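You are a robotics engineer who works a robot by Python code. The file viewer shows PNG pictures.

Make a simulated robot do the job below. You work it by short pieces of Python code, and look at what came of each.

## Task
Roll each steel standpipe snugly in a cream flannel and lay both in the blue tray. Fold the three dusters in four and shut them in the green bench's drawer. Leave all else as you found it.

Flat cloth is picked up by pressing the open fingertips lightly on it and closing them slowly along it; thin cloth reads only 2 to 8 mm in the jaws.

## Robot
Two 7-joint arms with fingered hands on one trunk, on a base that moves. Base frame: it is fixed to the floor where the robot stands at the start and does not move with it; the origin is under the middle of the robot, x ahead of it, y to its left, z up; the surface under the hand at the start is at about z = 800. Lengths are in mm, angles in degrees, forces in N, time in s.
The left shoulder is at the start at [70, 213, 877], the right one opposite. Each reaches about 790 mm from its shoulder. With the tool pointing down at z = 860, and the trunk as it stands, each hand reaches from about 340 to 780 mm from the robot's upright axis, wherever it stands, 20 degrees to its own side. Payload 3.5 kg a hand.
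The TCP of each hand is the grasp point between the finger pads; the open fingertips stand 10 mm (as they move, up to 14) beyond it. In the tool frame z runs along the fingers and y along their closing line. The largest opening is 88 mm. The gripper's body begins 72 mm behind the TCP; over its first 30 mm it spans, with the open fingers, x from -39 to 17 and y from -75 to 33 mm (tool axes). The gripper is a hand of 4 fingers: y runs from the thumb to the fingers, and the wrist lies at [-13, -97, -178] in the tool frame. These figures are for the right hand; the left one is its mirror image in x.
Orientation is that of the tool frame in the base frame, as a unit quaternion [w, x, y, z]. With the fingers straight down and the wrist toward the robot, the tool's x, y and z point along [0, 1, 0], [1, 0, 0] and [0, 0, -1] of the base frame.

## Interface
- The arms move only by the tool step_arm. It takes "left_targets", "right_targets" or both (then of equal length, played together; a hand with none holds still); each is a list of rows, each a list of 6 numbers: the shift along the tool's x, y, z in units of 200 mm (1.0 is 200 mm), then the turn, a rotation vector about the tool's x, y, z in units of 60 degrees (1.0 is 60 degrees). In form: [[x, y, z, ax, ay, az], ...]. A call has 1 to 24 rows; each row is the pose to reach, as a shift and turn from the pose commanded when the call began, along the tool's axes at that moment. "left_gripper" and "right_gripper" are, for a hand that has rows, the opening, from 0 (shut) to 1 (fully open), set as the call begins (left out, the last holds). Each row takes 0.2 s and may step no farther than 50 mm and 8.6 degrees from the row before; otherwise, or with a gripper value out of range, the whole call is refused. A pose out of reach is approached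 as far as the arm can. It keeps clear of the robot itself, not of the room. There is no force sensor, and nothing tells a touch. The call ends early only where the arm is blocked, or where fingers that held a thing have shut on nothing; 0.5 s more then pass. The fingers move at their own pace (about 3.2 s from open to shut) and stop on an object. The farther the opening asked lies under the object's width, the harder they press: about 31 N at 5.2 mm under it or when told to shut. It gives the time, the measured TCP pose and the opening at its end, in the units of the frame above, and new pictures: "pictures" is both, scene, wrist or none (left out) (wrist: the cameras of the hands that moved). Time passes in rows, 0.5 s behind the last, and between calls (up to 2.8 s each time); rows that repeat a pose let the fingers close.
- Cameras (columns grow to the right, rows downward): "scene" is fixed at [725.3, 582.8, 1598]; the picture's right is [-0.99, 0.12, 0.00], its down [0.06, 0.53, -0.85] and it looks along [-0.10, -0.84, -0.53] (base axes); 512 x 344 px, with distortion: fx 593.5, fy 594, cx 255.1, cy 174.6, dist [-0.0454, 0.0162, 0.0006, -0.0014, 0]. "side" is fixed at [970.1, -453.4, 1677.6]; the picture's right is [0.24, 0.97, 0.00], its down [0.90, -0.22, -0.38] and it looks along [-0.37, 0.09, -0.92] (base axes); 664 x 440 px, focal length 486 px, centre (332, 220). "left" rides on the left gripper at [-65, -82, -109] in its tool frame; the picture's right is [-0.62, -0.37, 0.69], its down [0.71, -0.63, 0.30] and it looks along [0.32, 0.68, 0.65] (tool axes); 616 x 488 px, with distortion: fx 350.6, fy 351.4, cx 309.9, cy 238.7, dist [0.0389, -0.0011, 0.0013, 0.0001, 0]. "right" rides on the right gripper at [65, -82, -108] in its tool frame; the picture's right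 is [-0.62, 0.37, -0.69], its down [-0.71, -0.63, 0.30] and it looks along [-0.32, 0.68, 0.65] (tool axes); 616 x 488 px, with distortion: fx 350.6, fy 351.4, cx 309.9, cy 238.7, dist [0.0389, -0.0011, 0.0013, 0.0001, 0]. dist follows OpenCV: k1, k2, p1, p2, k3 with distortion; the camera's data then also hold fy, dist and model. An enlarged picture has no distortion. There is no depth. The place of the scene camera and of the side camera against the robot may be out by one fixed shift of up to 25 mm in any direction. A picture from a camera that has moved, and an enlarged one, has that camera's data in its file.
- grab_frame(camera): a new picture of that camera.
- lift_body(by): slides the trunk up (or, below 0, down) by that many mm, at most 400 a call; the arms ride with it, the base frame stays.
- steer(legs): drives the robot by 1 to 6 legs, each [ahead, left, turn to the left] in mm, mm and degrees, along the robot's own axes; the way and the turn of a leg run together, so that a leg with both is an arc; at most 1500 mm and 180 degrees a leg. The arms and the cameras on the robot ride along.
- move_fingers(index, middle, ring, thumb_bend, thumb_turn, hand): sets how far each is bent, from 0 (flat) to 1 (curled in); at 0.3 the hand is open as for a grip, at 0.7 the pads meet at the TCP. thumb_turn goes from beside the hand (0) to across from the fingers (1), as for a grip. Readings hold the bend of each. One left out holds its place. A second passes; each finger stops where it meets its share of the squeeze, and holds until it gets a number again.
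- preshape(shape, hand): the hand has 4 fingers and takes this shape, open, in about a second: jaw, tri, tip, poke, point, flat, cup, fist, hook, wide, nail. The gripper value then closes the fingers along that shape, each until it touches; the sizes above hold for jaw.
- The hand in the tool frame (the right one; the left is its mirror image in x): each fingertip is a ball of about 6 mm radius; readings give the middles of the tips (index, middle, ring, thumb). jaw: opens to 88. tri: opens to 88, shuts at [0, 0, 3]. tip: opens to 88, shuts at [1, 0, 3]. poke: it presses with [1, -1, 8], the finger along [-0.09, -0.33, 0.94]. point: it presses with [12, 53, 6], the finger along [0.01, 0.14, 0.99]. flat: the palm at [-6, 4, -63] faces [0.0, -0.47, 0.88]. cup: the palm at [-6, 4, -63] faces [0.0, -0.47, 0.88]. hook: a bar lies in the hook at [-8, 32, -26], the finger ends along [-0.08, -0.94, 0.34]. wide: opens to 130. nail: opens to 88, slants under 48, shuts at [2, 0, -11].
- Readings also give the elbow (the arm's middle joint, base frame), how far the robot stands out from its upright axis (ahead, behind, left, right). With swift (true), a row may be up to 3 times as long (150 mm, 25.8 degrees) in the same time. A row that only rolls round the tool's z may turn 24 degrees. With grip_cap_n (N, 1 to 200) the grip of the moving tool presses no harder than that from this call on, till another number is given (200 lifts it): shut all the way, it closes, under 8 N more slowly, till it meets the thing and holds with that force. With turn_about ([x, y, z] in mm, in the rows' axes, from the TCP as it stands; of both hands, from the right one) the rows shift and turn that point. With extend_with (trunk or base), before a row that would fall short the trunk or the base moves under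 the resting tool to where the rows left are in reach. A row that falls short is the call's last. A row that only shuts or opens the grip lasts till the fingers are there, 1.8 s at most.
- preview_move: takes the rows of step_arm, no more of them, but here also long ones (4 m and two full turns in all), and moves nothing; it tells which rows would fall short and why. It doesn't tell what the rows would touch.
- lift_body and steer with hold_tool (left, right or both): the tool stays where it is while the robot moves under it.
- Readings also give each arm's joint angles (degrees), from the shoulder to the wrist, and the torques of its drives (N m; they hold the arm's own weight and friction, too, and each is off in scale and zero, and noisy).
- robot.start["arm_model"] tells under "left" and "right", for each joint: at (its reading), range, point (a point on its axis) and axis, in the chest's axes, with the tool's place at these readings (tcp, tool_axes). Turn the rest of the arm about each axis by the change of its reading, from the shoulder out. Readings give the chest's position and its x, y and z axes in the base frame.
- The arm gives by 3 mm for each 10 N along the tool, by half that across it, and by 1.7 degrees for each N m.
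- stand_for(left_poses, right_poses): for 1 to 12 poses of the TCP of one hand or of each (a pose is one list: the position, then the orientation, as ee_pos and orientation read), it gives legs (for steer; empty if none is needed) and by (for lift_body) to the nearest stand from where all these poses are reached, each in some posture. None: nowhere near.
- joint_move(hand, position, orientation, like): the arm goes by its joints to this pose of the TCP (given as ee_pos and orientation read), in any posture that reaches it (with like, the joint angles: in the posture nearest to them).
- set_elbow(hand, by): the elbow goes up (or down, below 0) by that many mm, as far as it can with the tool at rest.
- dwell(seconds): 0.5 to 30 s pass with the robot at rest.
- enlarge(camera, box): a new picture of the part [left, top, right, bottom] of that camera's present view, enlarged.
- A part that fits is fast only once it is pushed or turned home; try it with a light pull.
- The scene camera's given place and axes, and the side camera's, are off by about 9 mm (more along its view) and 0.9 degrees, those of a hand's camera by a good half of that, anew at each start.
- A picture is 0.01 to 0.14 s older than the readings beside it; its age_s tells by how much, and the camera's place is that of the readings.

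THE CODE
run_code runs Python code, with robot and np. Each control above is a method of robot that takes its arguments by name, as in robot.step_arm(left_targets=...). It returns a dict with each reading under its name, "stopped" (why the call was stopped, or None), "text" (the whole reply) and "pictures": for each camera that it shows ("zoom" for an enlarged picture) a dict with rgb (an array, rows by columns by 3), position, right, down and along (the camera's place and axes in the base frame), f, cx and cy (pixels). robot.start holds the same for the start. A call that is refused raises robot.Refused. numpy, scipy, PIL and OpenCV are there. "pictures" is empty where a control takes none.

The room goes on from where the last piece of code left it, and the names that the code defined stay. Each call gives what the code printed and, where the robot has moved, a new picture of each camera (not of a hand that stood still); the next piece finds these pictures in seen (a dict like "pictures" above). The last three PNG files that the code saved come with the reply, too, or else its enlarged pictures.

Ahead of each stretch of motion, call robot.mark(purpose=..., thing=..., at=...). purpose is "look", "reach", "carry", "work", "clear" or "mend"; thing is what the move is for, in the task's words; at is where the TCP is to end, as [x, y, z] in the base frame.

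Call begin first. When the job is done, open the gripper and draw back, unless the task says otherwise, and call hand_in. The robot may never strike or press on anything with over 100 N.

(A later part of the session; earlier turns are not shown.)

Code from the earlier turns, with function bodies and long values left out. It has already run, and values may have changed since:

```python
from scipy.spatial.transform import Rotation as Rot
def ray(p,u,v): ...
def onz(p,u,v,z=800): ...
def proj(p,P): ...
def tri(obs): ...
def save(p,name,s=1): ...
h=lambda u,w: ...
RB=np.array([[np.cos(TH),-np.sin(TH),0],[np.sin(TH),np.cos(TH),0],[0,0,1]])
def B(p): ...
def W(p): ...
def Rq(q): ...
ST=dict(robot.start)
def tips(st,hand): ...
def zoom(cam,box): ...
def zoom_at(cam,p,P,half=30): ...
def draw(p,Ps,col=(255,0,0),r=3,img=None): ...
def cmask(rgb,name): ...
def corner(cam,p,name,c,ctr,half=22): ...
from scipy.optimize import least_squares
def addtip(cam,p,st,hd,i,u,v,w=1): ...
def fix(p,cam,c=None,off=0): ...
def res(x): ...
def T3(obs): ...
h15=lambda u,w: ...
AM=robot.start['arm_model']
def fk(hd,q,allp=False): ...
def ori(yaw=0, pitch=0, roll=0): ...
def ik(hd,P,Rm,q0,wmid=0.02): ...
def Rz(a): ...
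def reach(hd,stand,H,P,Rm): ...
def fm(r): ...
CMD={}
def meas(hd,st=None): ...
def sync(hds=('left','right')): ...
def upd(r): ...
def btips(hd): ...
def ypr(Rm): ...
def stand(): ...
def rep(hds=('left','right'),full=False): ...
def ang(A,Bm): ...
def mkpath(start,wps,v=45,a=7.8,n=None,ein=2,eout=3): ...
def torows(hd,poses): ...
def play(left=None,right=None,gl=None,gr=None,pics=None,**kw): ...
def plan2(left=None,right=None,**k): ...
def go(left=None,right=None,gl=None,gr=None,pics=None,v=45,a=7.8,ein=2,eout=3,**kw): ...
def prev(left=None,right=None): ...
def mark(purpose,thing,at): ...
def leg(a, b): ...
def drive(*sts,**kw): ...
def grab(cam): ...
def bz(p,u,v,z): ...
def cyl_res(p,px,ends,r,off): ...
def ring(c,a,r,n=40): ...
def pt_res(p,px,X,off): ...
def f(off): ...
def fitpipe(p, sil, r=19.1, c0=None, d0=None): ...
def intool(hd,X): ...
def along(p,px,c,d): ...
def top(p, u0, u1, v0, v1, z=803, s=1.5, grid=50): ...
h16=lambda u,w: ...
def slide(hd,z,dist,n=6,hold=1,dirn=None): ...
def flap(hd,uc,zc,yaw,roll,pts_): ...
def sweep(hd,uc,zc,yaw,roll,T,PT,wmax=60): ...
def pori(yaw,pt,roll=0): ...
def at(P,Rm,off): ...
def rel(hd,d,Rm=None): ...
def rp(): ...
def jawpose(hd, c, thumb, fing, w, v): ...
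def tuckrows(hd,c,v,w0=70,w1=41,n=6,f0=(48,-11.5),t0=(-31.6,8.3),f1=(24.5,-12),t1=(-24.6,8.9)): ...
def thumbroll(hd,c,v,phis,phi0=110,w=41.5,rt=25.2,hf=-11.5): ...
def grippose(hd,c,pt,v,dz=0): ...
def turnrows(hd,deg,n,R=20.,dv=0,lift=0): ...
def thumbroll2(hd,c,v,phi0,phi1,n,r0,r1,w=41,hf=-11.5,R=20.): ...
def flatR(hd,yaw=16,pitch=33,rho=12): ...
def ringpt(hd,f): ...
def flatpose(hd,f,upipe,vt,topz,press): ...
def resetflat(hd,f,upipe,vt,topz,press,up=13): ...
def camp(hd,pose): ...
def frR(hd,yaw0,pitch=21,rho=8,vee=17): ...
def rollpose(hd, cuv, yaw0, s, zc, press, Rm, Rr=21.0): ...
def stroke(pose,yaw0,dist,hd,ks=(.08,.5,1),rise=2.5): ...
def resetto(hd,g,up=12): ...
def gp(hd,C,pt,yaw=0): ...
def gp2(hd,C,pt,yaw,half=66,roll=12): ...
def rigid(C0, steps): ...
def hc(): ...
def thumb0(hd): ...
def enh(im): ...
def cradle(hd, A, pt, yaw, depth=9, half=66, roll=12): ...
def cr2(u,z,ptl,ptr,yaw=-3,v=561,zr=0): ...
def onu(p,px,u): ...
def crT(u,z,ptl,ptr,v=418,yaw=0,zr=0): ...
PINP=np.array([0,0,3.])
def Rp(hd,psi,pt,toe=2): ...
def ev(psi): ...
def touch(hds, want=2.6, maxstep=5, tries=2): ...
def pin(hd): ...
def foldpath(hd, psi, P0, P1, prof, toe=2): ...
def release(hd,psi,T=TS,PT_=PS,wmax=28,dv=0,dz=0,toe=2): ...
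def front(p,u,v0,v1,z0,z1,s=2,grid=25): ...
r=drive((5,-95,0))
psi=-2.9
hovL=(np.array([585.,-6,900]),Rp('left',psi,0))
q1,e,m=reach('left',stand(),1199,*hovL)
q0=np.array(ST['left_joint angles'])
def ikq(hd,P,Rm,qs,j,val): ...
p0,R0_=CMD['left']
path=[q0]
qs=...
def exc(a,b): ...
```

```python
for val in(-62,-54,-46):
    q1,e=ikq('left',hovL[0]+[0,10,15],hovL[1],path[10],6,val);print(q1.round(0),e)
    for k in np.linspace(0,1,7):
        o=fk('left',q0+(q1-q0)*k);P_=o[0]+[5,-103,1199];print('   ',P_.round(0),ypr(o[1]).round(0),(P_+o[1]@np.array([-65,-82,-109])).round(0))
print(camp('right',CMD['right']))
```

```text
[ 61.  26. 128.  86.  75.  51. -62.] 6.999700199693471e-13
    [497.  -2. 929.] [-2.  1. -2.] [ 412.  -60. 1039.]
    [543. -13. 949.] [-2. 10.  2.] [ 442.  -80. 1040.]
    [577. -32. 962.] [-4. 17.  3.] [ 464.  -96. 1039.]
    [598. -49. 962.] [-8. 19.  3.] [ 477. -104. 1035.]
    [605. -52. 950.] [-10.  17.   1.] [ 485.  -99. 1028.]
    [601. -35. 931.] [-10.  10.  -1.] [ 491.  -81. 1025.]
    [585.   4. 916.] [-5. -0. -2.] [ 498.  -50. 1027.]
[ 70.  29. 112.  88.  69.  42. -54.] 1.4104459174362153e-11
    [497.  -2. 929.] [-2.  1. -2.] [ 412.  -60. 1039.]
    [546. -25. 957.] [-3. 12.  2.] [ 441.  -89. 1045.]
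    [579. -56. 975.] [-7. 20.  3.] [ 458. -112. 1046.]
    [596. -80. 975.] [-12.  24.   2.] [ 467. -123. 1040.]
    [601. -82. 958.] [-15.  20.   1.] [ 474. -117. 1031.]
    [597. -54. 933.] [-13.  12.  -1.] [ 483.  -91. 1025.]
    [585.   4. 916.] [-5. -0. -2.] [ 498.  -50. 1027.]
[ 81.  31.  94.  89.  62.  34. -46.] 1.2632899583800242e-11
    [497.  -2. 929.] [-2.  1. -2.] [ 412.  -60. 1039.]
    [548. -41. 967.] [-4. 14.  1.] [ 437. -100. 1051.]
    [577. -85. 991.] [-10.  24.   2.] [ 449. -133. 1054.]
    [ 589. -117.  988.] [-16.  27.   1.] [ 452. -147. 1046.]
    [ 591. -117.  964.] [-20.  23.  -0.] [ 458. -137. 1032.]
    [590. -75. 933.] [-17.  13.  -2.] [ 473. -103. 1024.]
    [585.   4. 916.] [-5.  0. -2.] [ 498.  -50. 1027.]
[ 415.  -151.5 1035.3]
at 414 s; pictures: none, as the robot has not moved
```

```python
def quat(Rm):
    x_,y_,z_,w_=Rot.from_matrix(RB@Rm).as_quat();return [float(w_),float(x_),float(y_),float(z_)]
tgt=np.array([585,22,912.])
q1,e=ikq('left',tgt,hovL[1],path[10],6,-60);print(q1.round(0),e)
r=upd(robot.joint_move(hand='left',position=[float(t) for t in W(tgt)],orientation=quat(hovL[1]),like=[float(t) for t in q1]));print(r['stopped']);sync();rep();print(B(ST['left_elbow']))
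if ST['left_joint angles'][2]>100:
    r=upd(robot.set_elbow(hand='left',by=130));sync();rep();print(B(ST['left_elbow']))
l=grab('left');r=grab('right')
save(np.hstack([top(l,410,770,-280,80,z=800.5,s=1.7,grid=25),top(r,410,770,-280,80,z=800.5,s=1.7,grid=25)]),'a.png')
```

```text
[ 64.  31. 121.  88.  71.  45. -60.] 2.982379842809598e-13
None
t 417.0 stand [   5.2 -102.9    0. ] H 1197.5
  left [585.3  21.6 912.5] ypr [-4.9  0.1 -1.9] err [0. 0. 0.] w 28.9 q [68, 32, 115, 90, 70, 43, -56]
  right [ 499.7 -209.8  924.8] ypr [2.  0.1 2.1] err [0. 0. 0.] w 28.3 q [116, 23, 48, 117, 47, 28, -4]
[ 322.   245.3 1110.9]
t 418.8 stand [   5.2 -102.9    0. ] H 1198.6
  left [584.8  21.1 911.8] ypr [-4.8 -0.1 -2.2] err [0. 0. 0.] w 28.9 q [102, 29, 60, 94, 45, 22, -32]
  right [ 499.4 -210.1  924.7] ypr [2.  0.1 2.1] err [0. 0. 0.] w 28.3 q [116, 23, 48, 117, 47, 28, -4]
[ 340.3  231.7 1242.9]
at 419 s; pictures: scene, left, side, a.png
```

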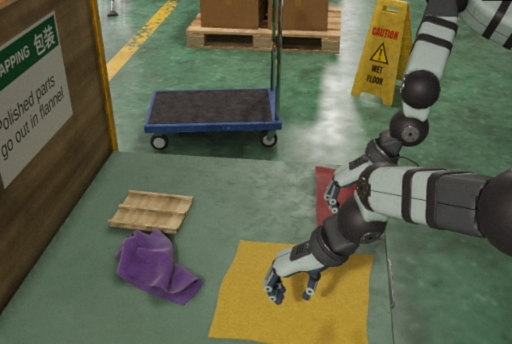

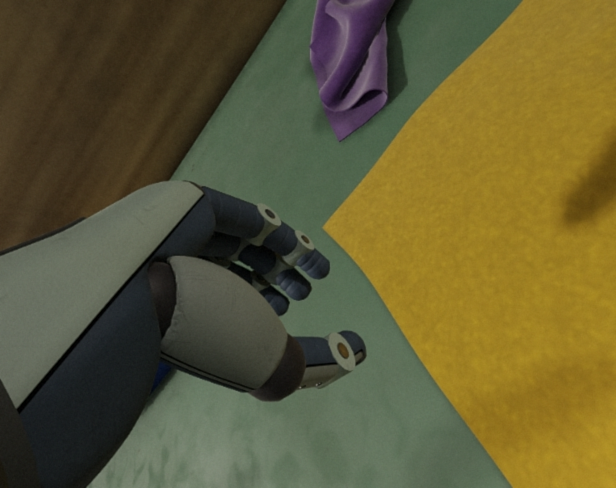

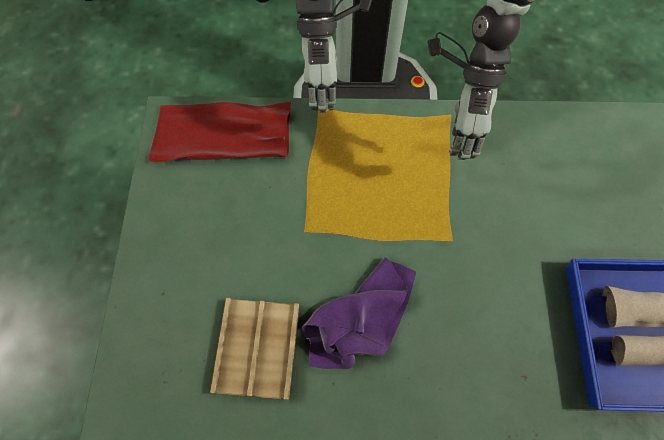

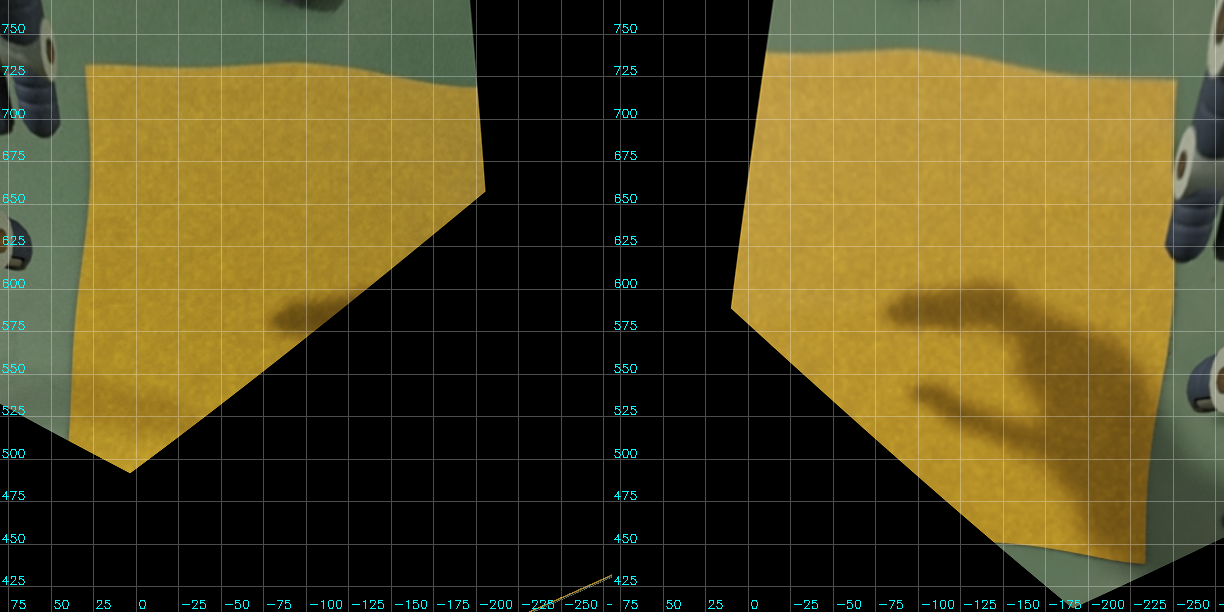

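```python
PL=np.array([590.,-11,806]);PR=np.array([582.5,-200,808.6]);RmL=Rp('left',psi,0,0);RmR=Rp('right',psi,0,0)
mark('reach','the yellow duster',PR)
go([(PL+[0,4,40],RmL),(PL+[0,0,14],RmL),(PL,RmL)],[(PR+[-8,0,45],RmR),(PR+[0,0,14],RmR),(PR,RmR)],gl=40,gr=40,v=26,eout=4)
touch(['left','right'],want=2.4,tries=1)
mark('work','fold the yellow duster in four',[450,-195,815])
play([CMD['left']],[CMD['right']],gl=0,gr=0,grip_cap_n=16)
rep(full=True)
go([rel('left',[0,0,45])],[rel('right',[0,0,45])],v=14,eout=1);rep(full=True)
z=zoom('side',[280,70,480,250]);save(z,'b.png',1.4)
```

```text
t 421.0 stand [   5.2 -102.9    0. ] H 1198.8
  left [590.3 -10.8 808.1] ypr [-3.   0.2 -2. ] err [0.3 0.2 2.1] w 40.7 q [89, 19, 55, 81, 34, 27, -33]
    tips [[-5.6, 26.0, 2.7], [10.4, 25.5, 2.5], [22.6, 26.3, 0.5], [0.5, -27.3, 1.7]] z [805.7 805.3 806.9 806.3] bend [0.52, 0.52, 0.52, 0.51, 1.0] tq [13.72, -0.54, 4.81, -1.14, -0.21, -0.02, -0.04]
  right [ 582.6 -199.6  811.2] ypr [-2.9  0.1  2.1] err [0.1 0.4 2.6] w 39.1 q [96, 11, 42, 84, 34, 25, -14]
    tips [[4.9, 25.1, 3.3], [-9.2, 25.9, 2.8], [-23.4, 26.2, 0.1], [0.2, -26.5, 1.8]] z [808.1 808.1 810.3 809.4] bend [0.52, 0.52, 0.52, 0.53, 1.0] tq [11.49, -0.19, 3.01, -1.4, -0.2, -0.05, 0.0]
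t 423.9 stand [   5.1 -102.8    0. ] H 1198.6
  left [590.1 -11.3 809. ] ypr [-3.   0.3 -2.1] err [ 0.1 -0.3  3. ] w 0.0 q [89, 18, 55, 81, 34, 27, -33]
    tips [[-6.5, 3.5, 3.5], [10.0, 1.3, 3.4], [22.8, -0.8, -0.5], [-0.5, -6.1, 4.2]] z [805.8 805.2 808.7 804.8] bend [0.67, 0.71, 0.72, 0.7, 1.0] tq [13.54, 0.71, 3.91, -1.41, 0.13, 0.37, -0.05]
  right [ 582.7 -197.4  811.9] ypr [-2.7 -0.   2.3] err [0.2 2.6 3.3] w 0.0 q [96, 11, 42, 83, 34, 24, -14]
    tips [[3.8, 1.6, 2.8], [-9.6, 2.4, 3.6], [-23.0, -0.8, -0.3], [-0.8, -6.3, 3.0]] z [809.3 807.9 811.3 808.9] bend [0.7, 0.71, 0.72, 0.7, 1.0] tq [11.57, 1.27, 2.03, -1.57, 0.64, 0.21, -0.08]
t 425.6 stand [   5.2 -102.9    0. ] H 1197.8
  left [589.9 -10.7 851.6] ypr [-3.   0.2 -2. ] err [-0.1  0.3  0.6] w 0.0 q [94, 21, 58, 86, 41, 26, -30]
    tips [[-5.0, 5.2, 4.3], [8.8, 3.0, 4.0], [22.8, -0.8, -0.5], [1.0, -4.3, 3.4]] z [847.5 847.3 851.3 848.1] bend [0.66, 0.71, 0.72, 0.7, 1.0] tq [15.73, 1.6, 5.35, -1.71, -0.21, 0.75, -0.02]
  right [ 582.3 -199.6  854.3] ypr [-2.8 -0.3  2.1] err [-0.2  0.4  0.7] w 0.0 q [102, 14, 45, 89, 39, 23, -12]
    tips [[4.6, 2.8, 4.1], [-9.6, 2.4, 3.6], [-23.0, -0.8, -0.3], [-0.8, -6.3, 3.0]] z [850.4 850.3 853.8 851.3] bend [0.7, 0.71, 0.72, 0.7, 1.0] tq [14.09, 1.47, 3.6, -2.15, 0.27, 0.49, -0.05]
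at 426 s; pictures: scene, right, left, side, b.png
```

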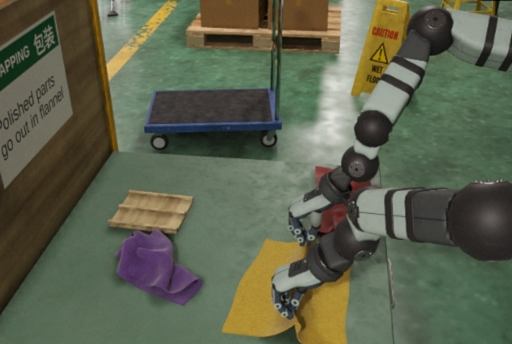

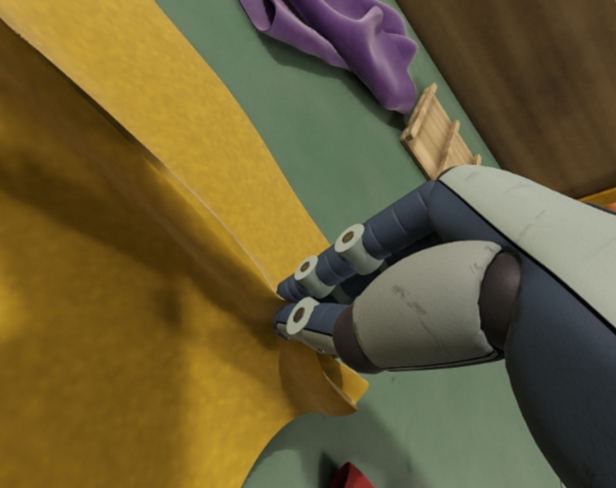

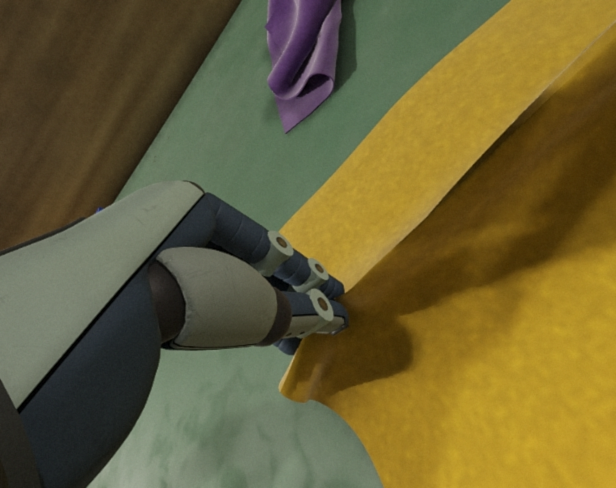

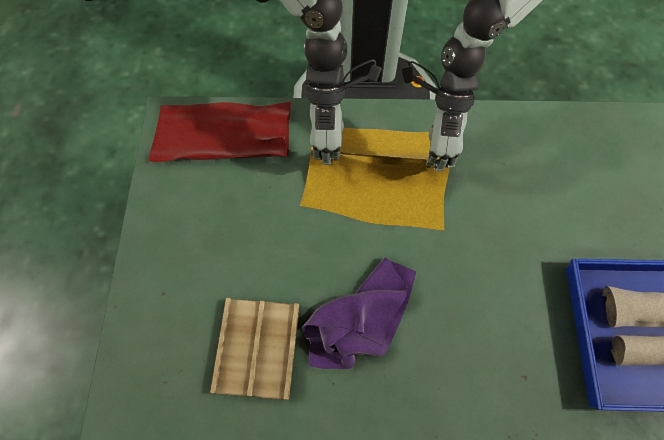

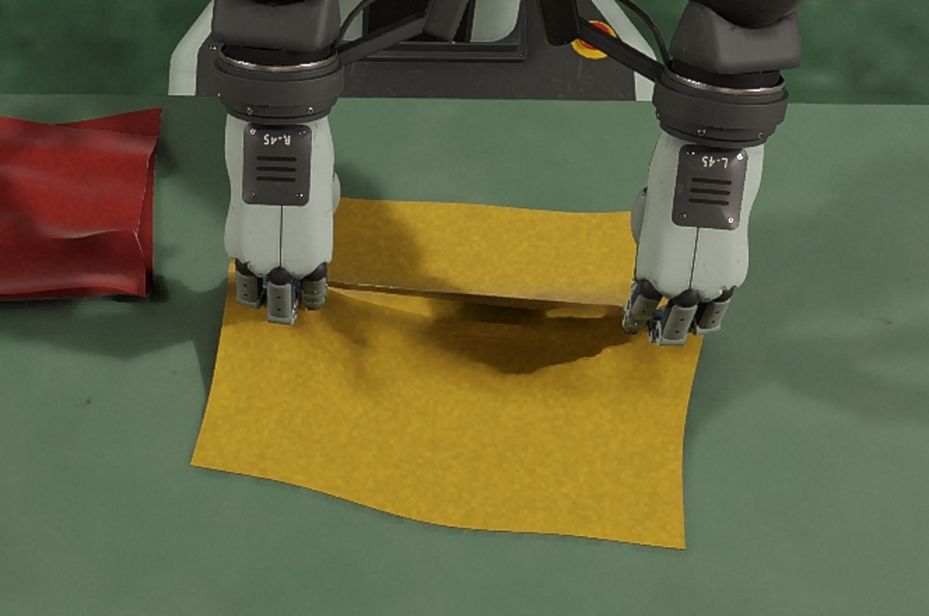

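```python
z=fix(zoom('side',[280,90,480,255]),'side');save(top(z,440,760,-280,80,z=804,s=2.4,grid=25),'a.png')
l=grab('left');r=grab('right')
save(np.hstack([top(l,440,760,-280,80,z=800.5,s=1.7,grid=25),top(r,440,760,-280,80,z=800.5,s=1.7,grid=25)]),'b.png')
z2=zoom('scene',[200,220,400,343]);save(z2,'c.png',1.8)
```

```text
at 426 s; pictures: a.png, b.png, c.png
```

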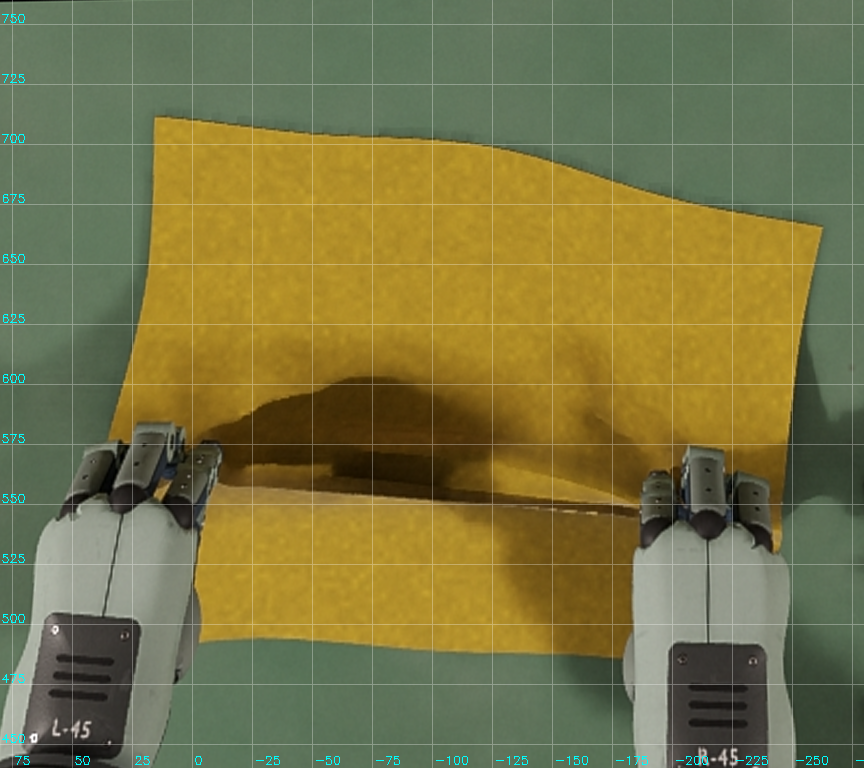

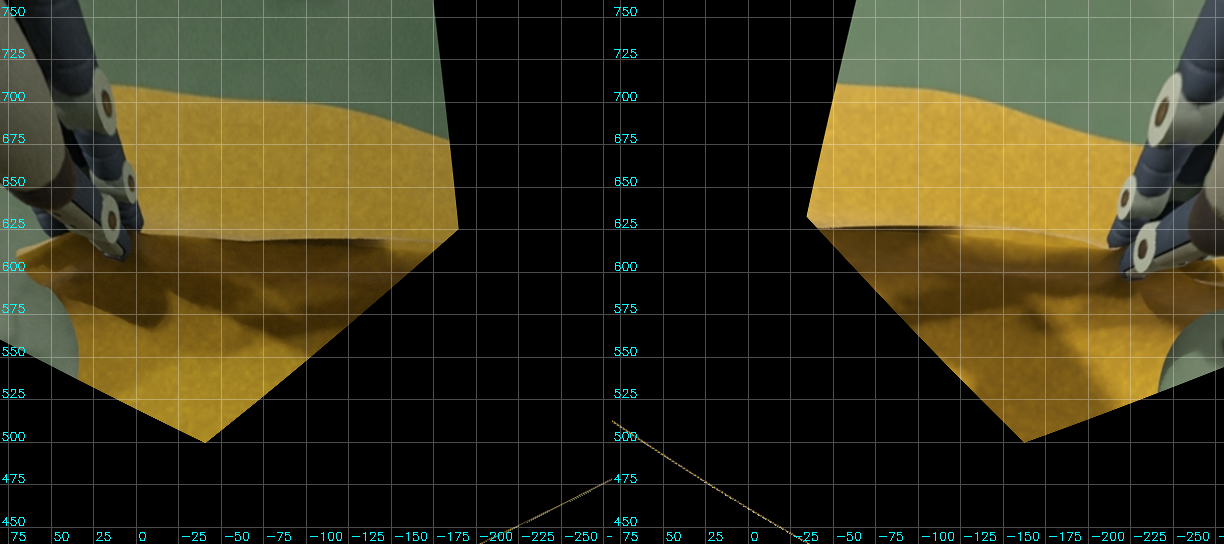

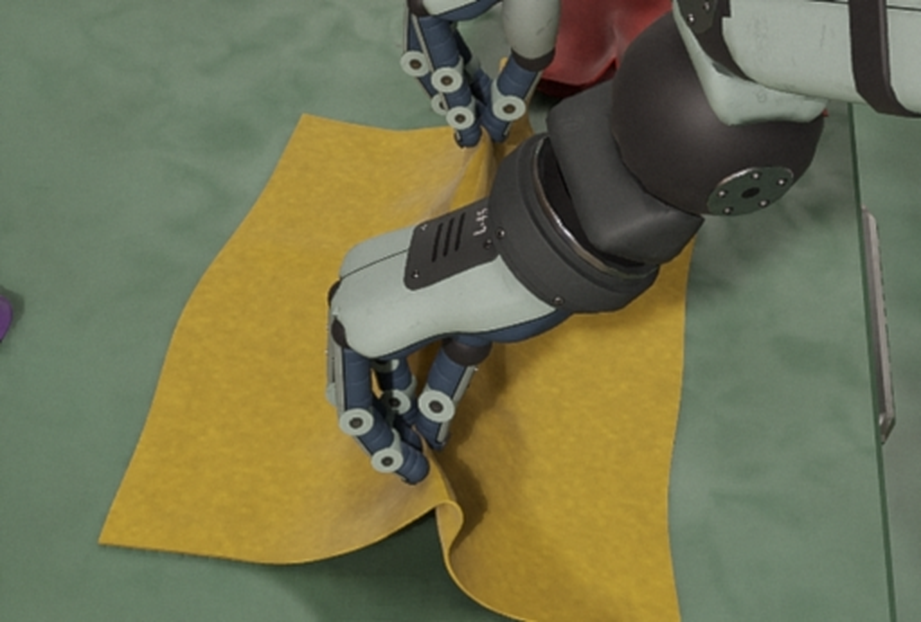

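```python
def hang(pts,psi,cv,half,dzl_=-2.7,hds=('left','right')):
    # pinch-point path (u along heading, z, pitch) for a crease held by both hands
    out={}
    for hd in hds:
        sg=1 if hd=='right' else -1;o=[]
        for u_,z_,pt in pts:
            Rm=Rp(hd,psi,pt,0);P=np.array([u_,cv,z_+(dzl_ if hd=='left' else 0)])+Rz(psi)@np.array([0,-sg*half,0]);o.append((P-Rm@PINP,Rm))
        out[hd]=o
    return out
H1=hang([(590,905,0),(600,945,0),(610,962,2)],-1.5,-105,94.6)
go(H1['left'],H1['right'],v=22,ein=1)
z2=zoom('scene',[200,170,400,343]);save(z2,'c.png',1.8)
z=zoom('side',[280,50,480,230]);save(z,'b.png',1.4)
```

```text
at 429 s; pictures: scene, right, left, side, c.png, b.png
```

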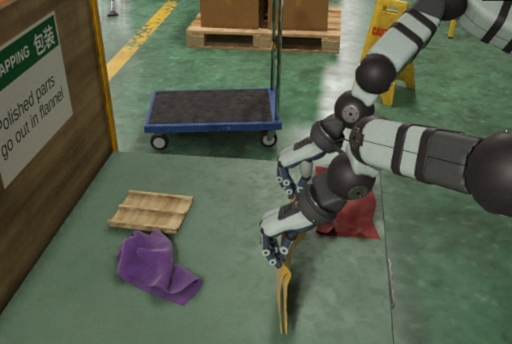

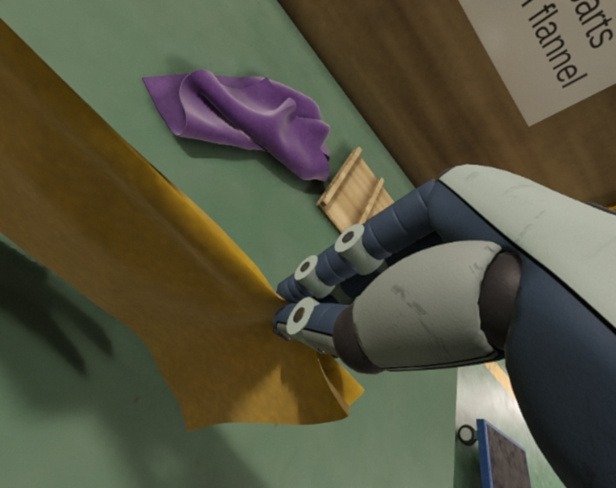

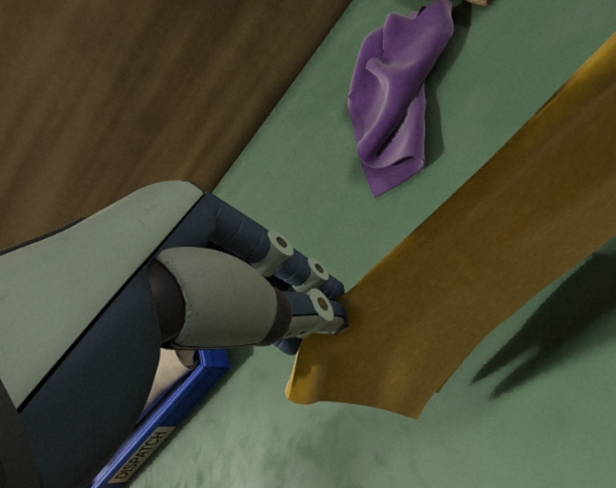

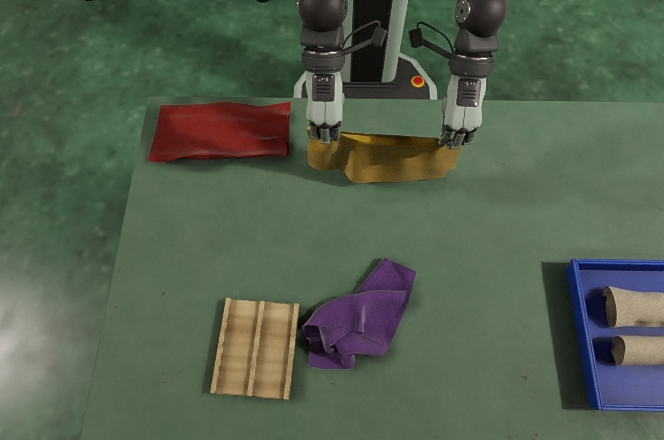

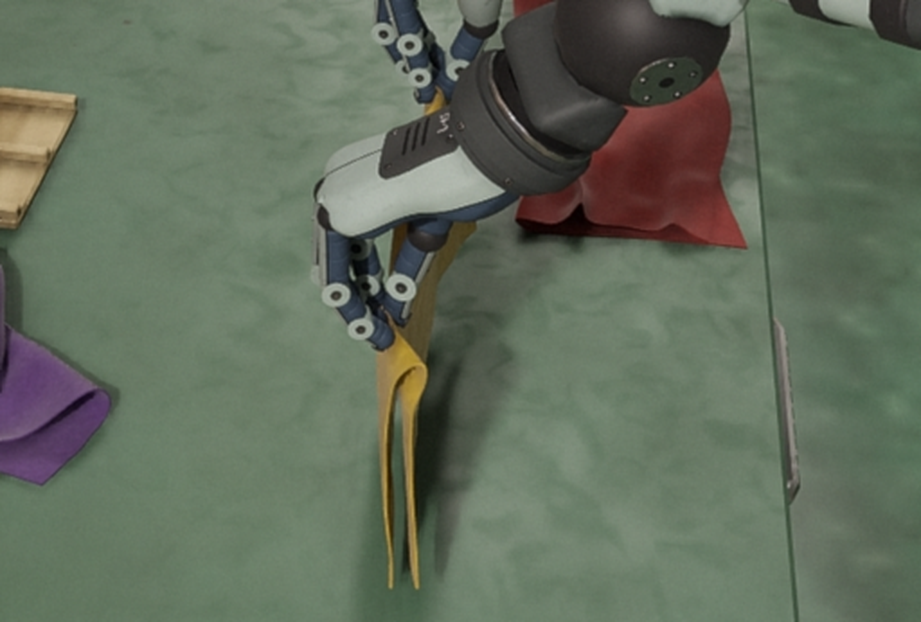

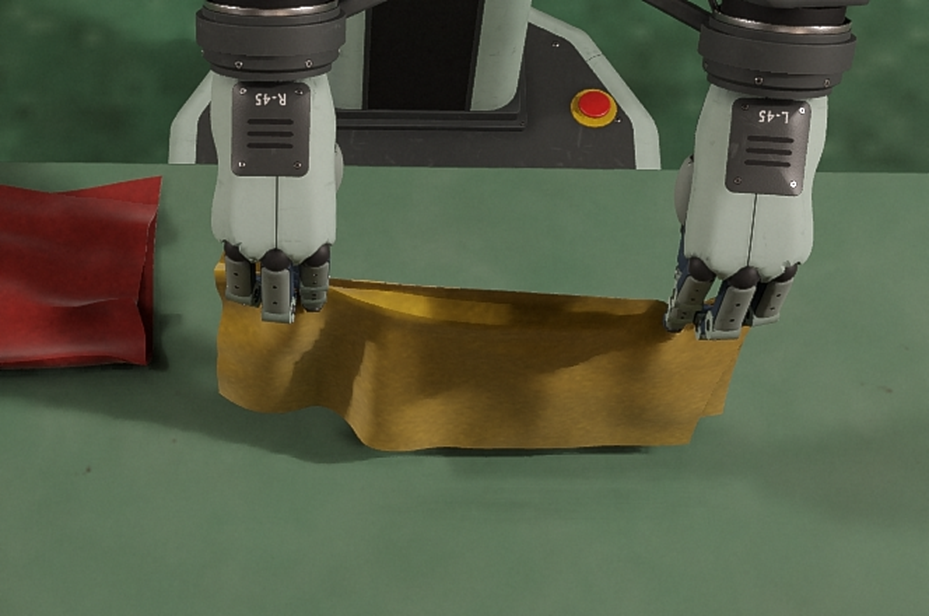

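```python
H2=hang([(612,945,3),(596,922,6),(556,884,12),(508,844,19),(474,822,24),(458,816,25)],-1.5,-105,95.6)
prev(H2['left'],H2['right'])
go(H2['left'],H2['right'],v=20,eout=4);rep(full=True)
z=fix(zoom('side',[280,60,480,220]),'side');save(top(z,400,680,-280,80,z=806,s=2.4,grid=25),'a.png')
z2=zoom('scene',[250,200,420,343]);save(z2,'c.png',1.8)
```

```text
every row is in reach
left fingertips at the last pose, as now bent (base frame): [[447.0, -132.0, 814.0], [449.0, -118.0, 813.0], [448.0, -103.0, 815.0], [440.0, -124.0, 810.0]]
right fingertips at the last pose, as now bent (base frame): [[394.0, -307.0, 817.0], [389.0, -320.0, 817.0], [382.0, -332.0, 818.0], [384.0, -310.0, 814.0]]
t 432.8 stand [   5.1 -102.8    0. ] H 1198.8
  left [459.5  -9.  816.5] ypr [-1.9 25.  -1.8] err [0.3 0.3 0.5] w 0.0 q [91, 14, 32, 117, 15, 84, -20]
    tips [[-5.0, 5.2, 4.3], [8.8, 3.0, 4.0], [22.8, -0.8, -0.5], [1.0, -4.3, 3.4]] z [814.9 813.9 816.  811.6] bend [0.67, 0.71, 0.72, 0.7, 1.0] tq [12.09, 1.21, 2.28, 0.53, -0.02, 1.07, -0.05]
  right [ 454.3 -200.1  819.1] ypr [-1.1 24.9  1.9] err [0.1 0.5 0.4] w 0.0 q [79, 20, 54, 115, 60, 88, 5]
    tips [[4.6, 2.8, 4.1], [-9.6, 2.4, 3.6], [-23.0, -0.8, -0.3], [-0.8, -6.3, 3.0]] z [816.7 816.6 818.3 813.7] bend [0.7, 0.71, 0.72, 0.7, 1.0] tq [10.52, 1.84, 3.23, 1.19, 0.3, 0.68, -0.06]
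at 433 s; pictures: scene, right, left, side, a.png, c.png
```

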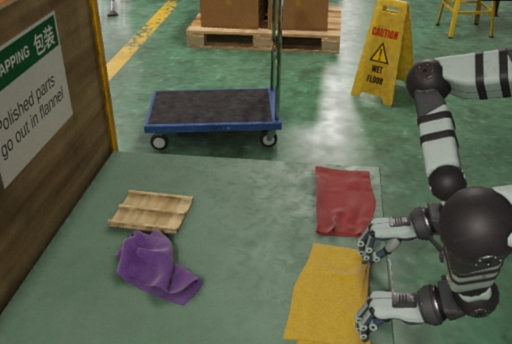

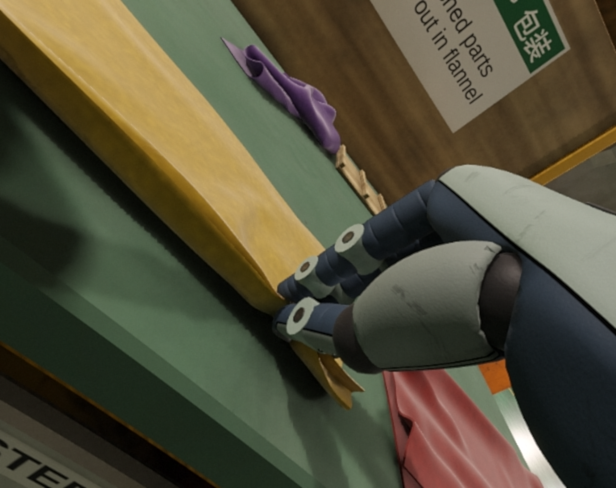

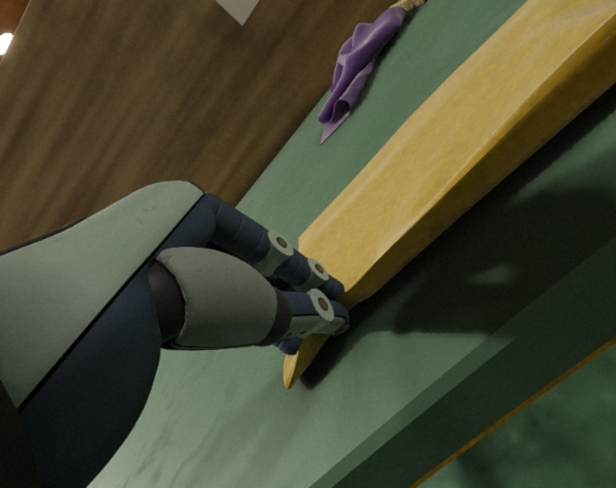

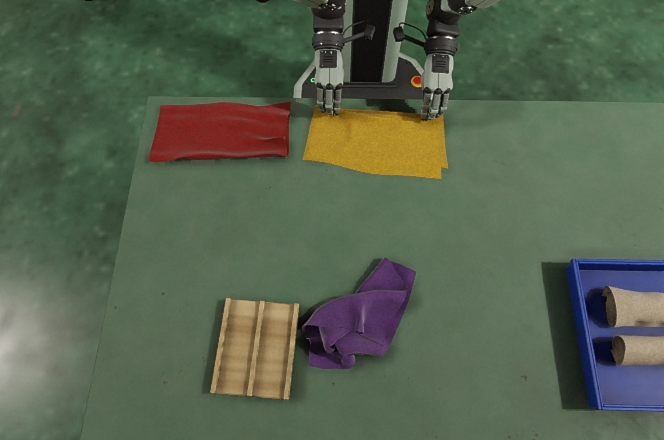

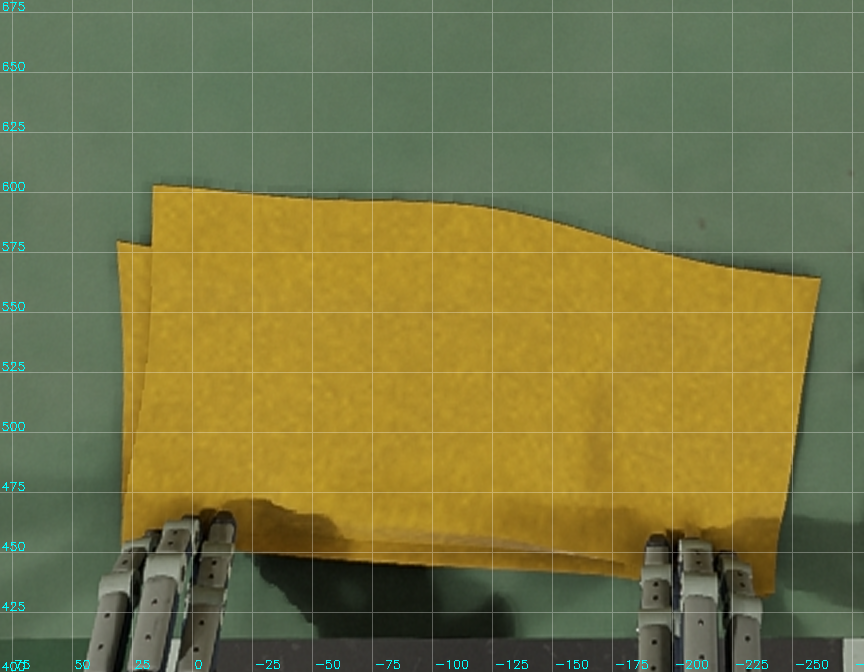

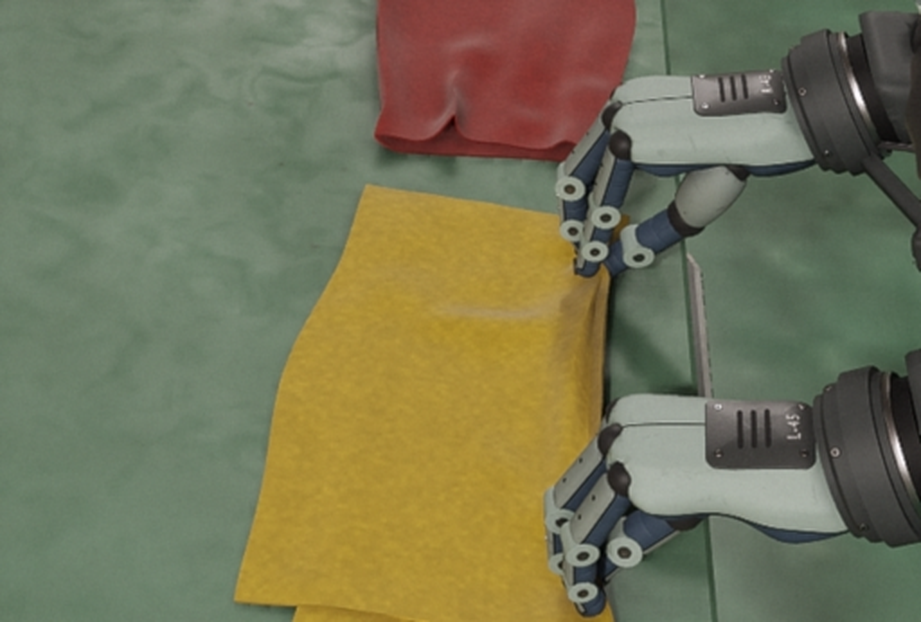

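```python
T2=[(0,0),(-1,0),(-3,0),(-6,0),(-10,0),(-14,1),(-17,5),(-18,14),(-16,30)];P2=[23,20,16,13,11,10,9,8,7]
RLs=release('left',-1.5,T2,P2,wmax=26,toe=0);RRs=release('right',-1.5,T2,P2,wmax=26,toe=0)
mark('clear','the yellow duster',RRs[-1][0])
play(RLs,RRs,gl=26,gr=26)
mark('reach','the purple duster',[800,-50,815])
go([rel('left',[20,0,30]),(np.array([580,0,935.]),Rp('left',0,5))],[rel('right',[20,0,30]),(np.array([580,-215,935.]),Rp('right',0,5))],v=40,ein=0)
rep()
z=fix(zoom('side',[280,60,480,220]),'side');save(top(z,400,680,-280,80,z=806,s=2.4,grid=25),'a.png')
z=fix(zoom('side',[285,240,435,385]),'side');save(enh(top(z,740,1000,-280,0,z=812,s=3.4,grid=20)),'b.png')
z2=zoom('scene',[105,220,215,310]);save(z2,'c.png',1.8)
```

```text
t 437.0 stand [   5.2 -102.9    0. ] H 1198.1
  left [580.6   0.4 935.6] ypr [-2.1  5.2 -1.6] err [0.6 0.4 0.6] w 26.0 q [91, 31, 82, 98, 60, 37, -32]
  right [ 579.8 -214.7  935.6] ypr [1.9 4.8 1.9] err [-0.2  0.3  0.6] w 26.2 q [103, 29, 65, 100, 51, 30, -25]
at 437 s; pictures: scene, right, left, side, a.png, b.png, c.png
```

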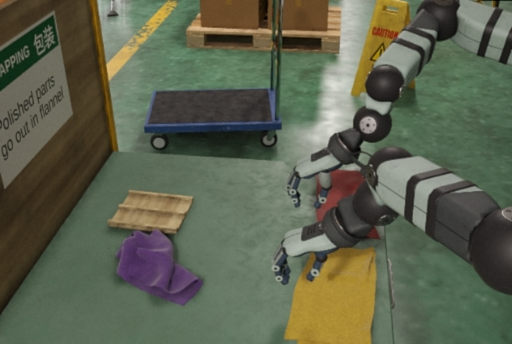

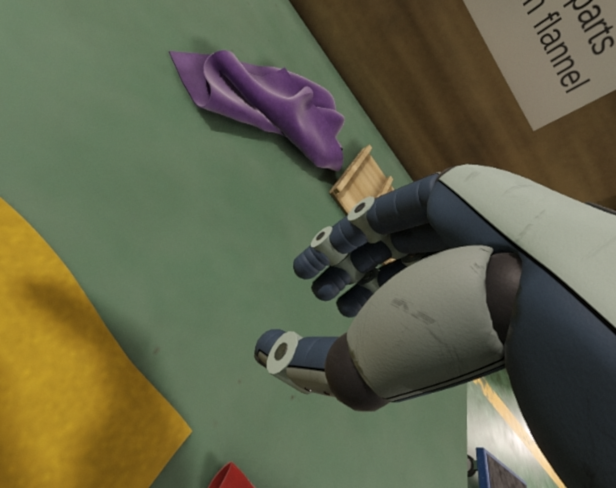

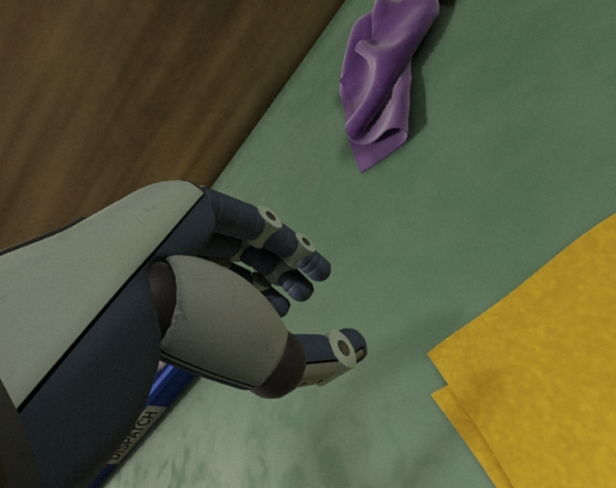

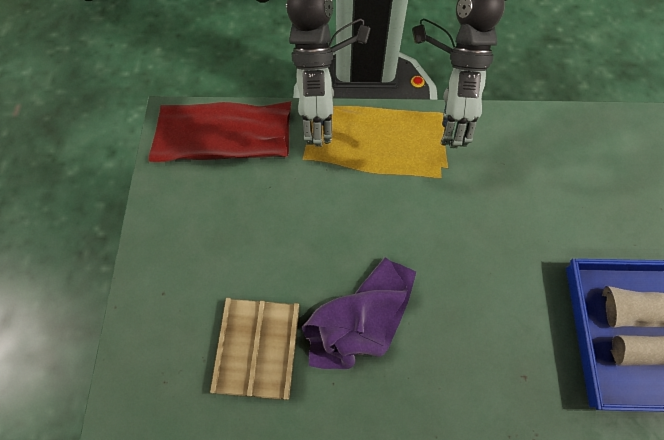

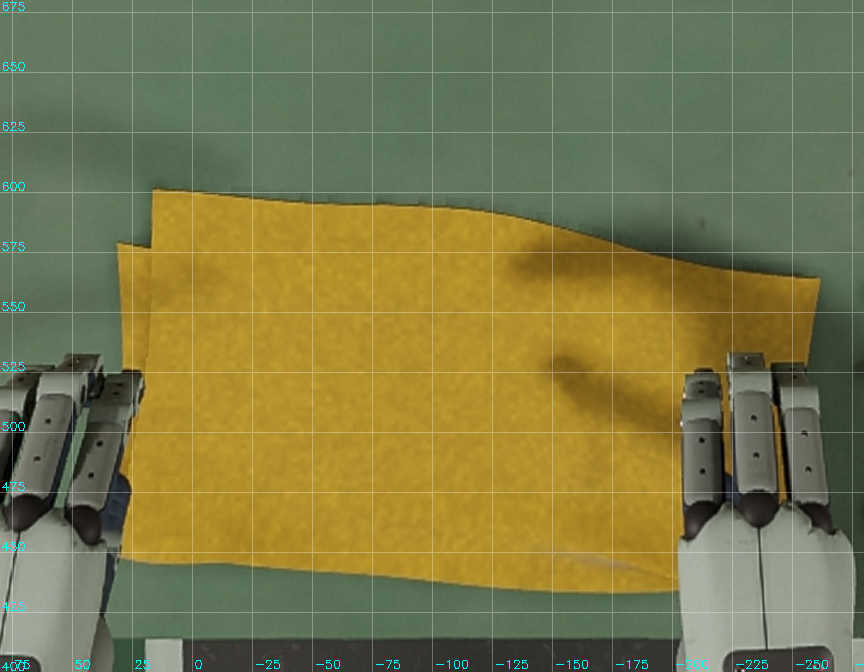

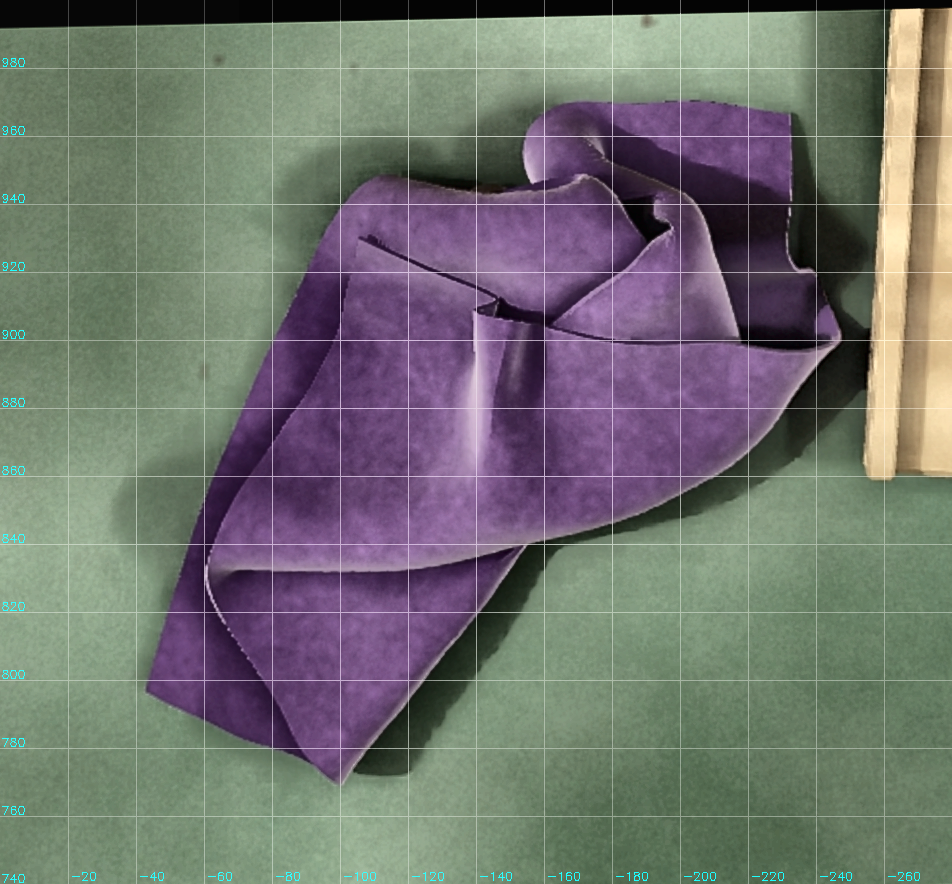

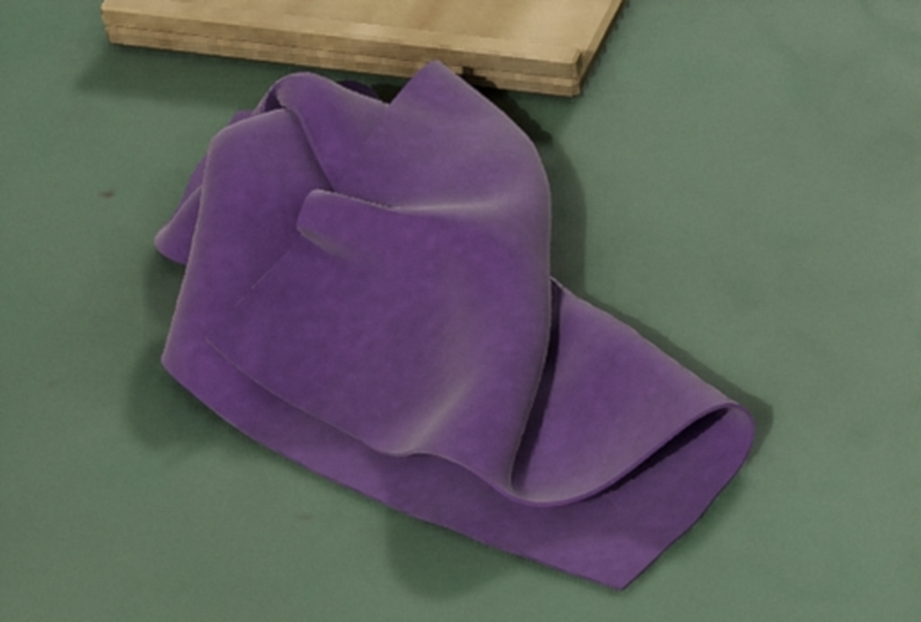

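```python
zs_=fix(zoom('side',[340,305,385,350]),'side');zc_=fix(zoom('scene',[122,232,162,272]),'scene')
print(zs_['rgb'].shape,zc_['rgb'].shape)
save(enh(zs_['rgb']),'a.png',2);save(enh(zc_['rgb']),'b.png',2)
```

```text
(440, 664, 3) (346, 512, 3)
at 437 s; pictures: a.png, b.png
```

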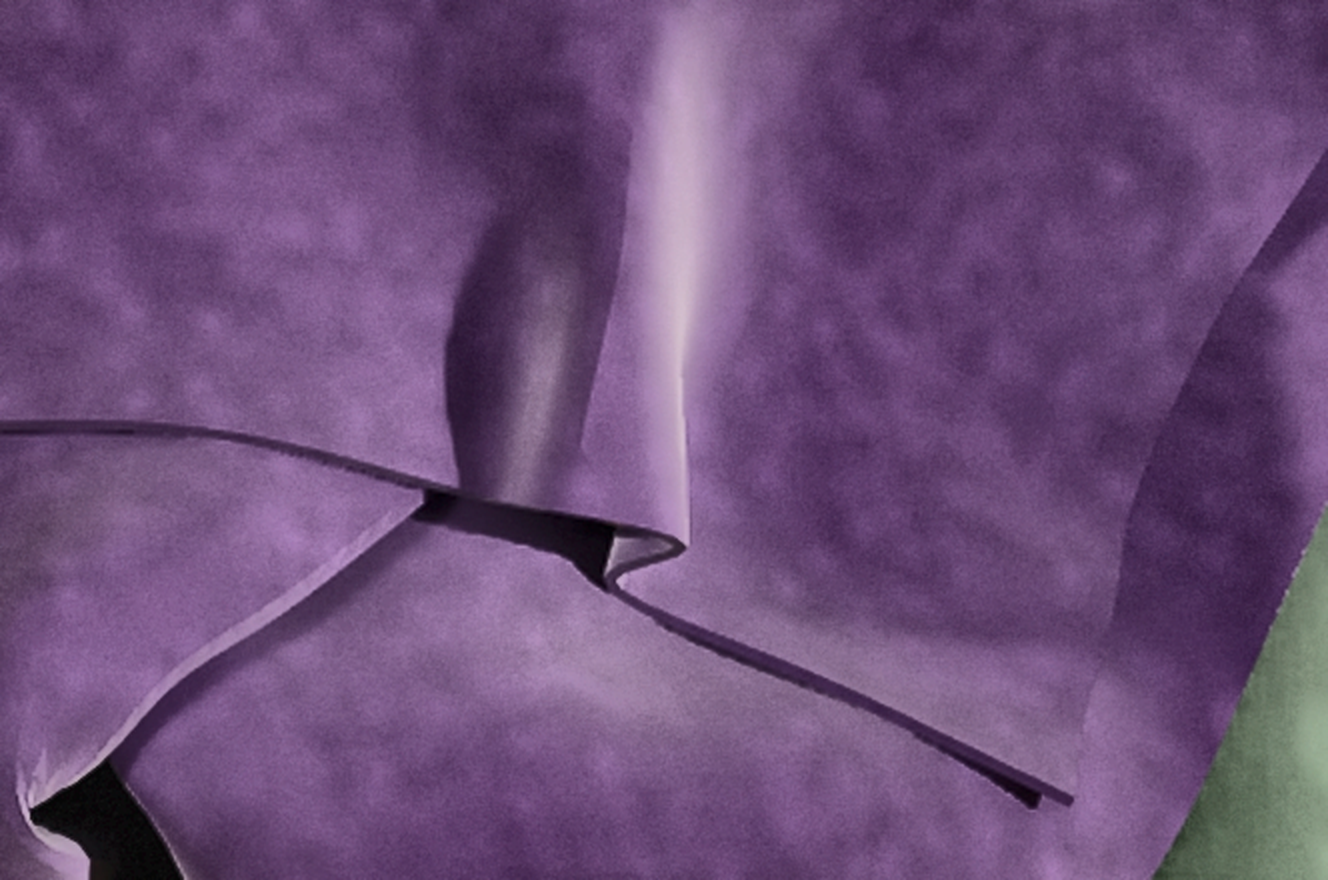

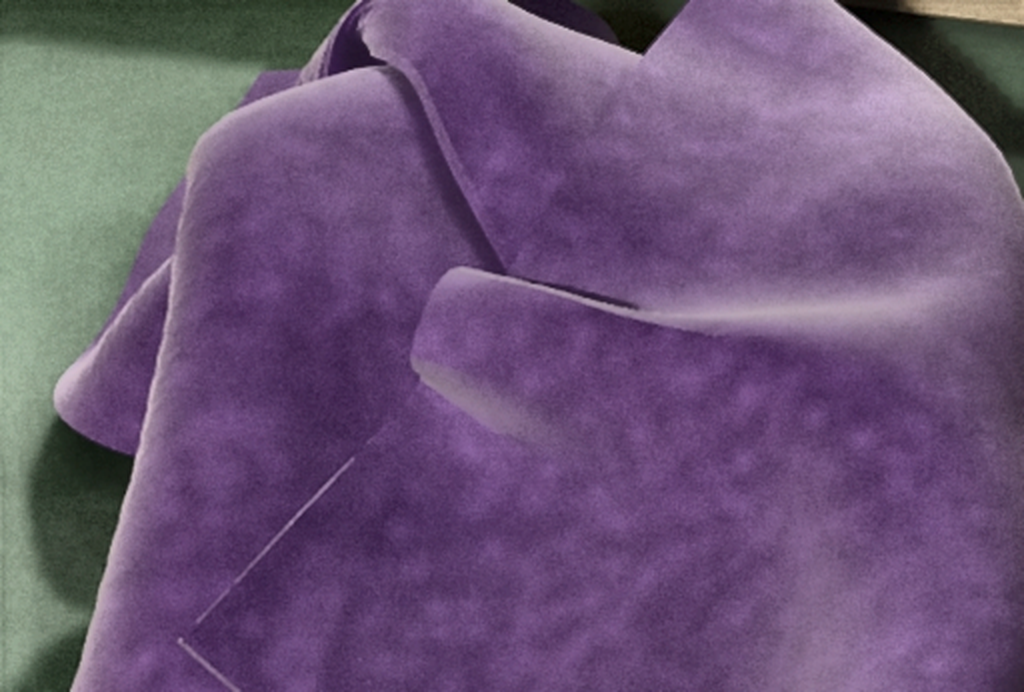

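```python
ps=grab('side');pc=grab('scene')
save(ps,'side.png',1.5);save(pc,'scene.png',2)
save(top(ps,380,1050,-620,400,804,1.2),'top.png')
```

```text
at 437 s; pictures: side.png, scene.png, top.png
```

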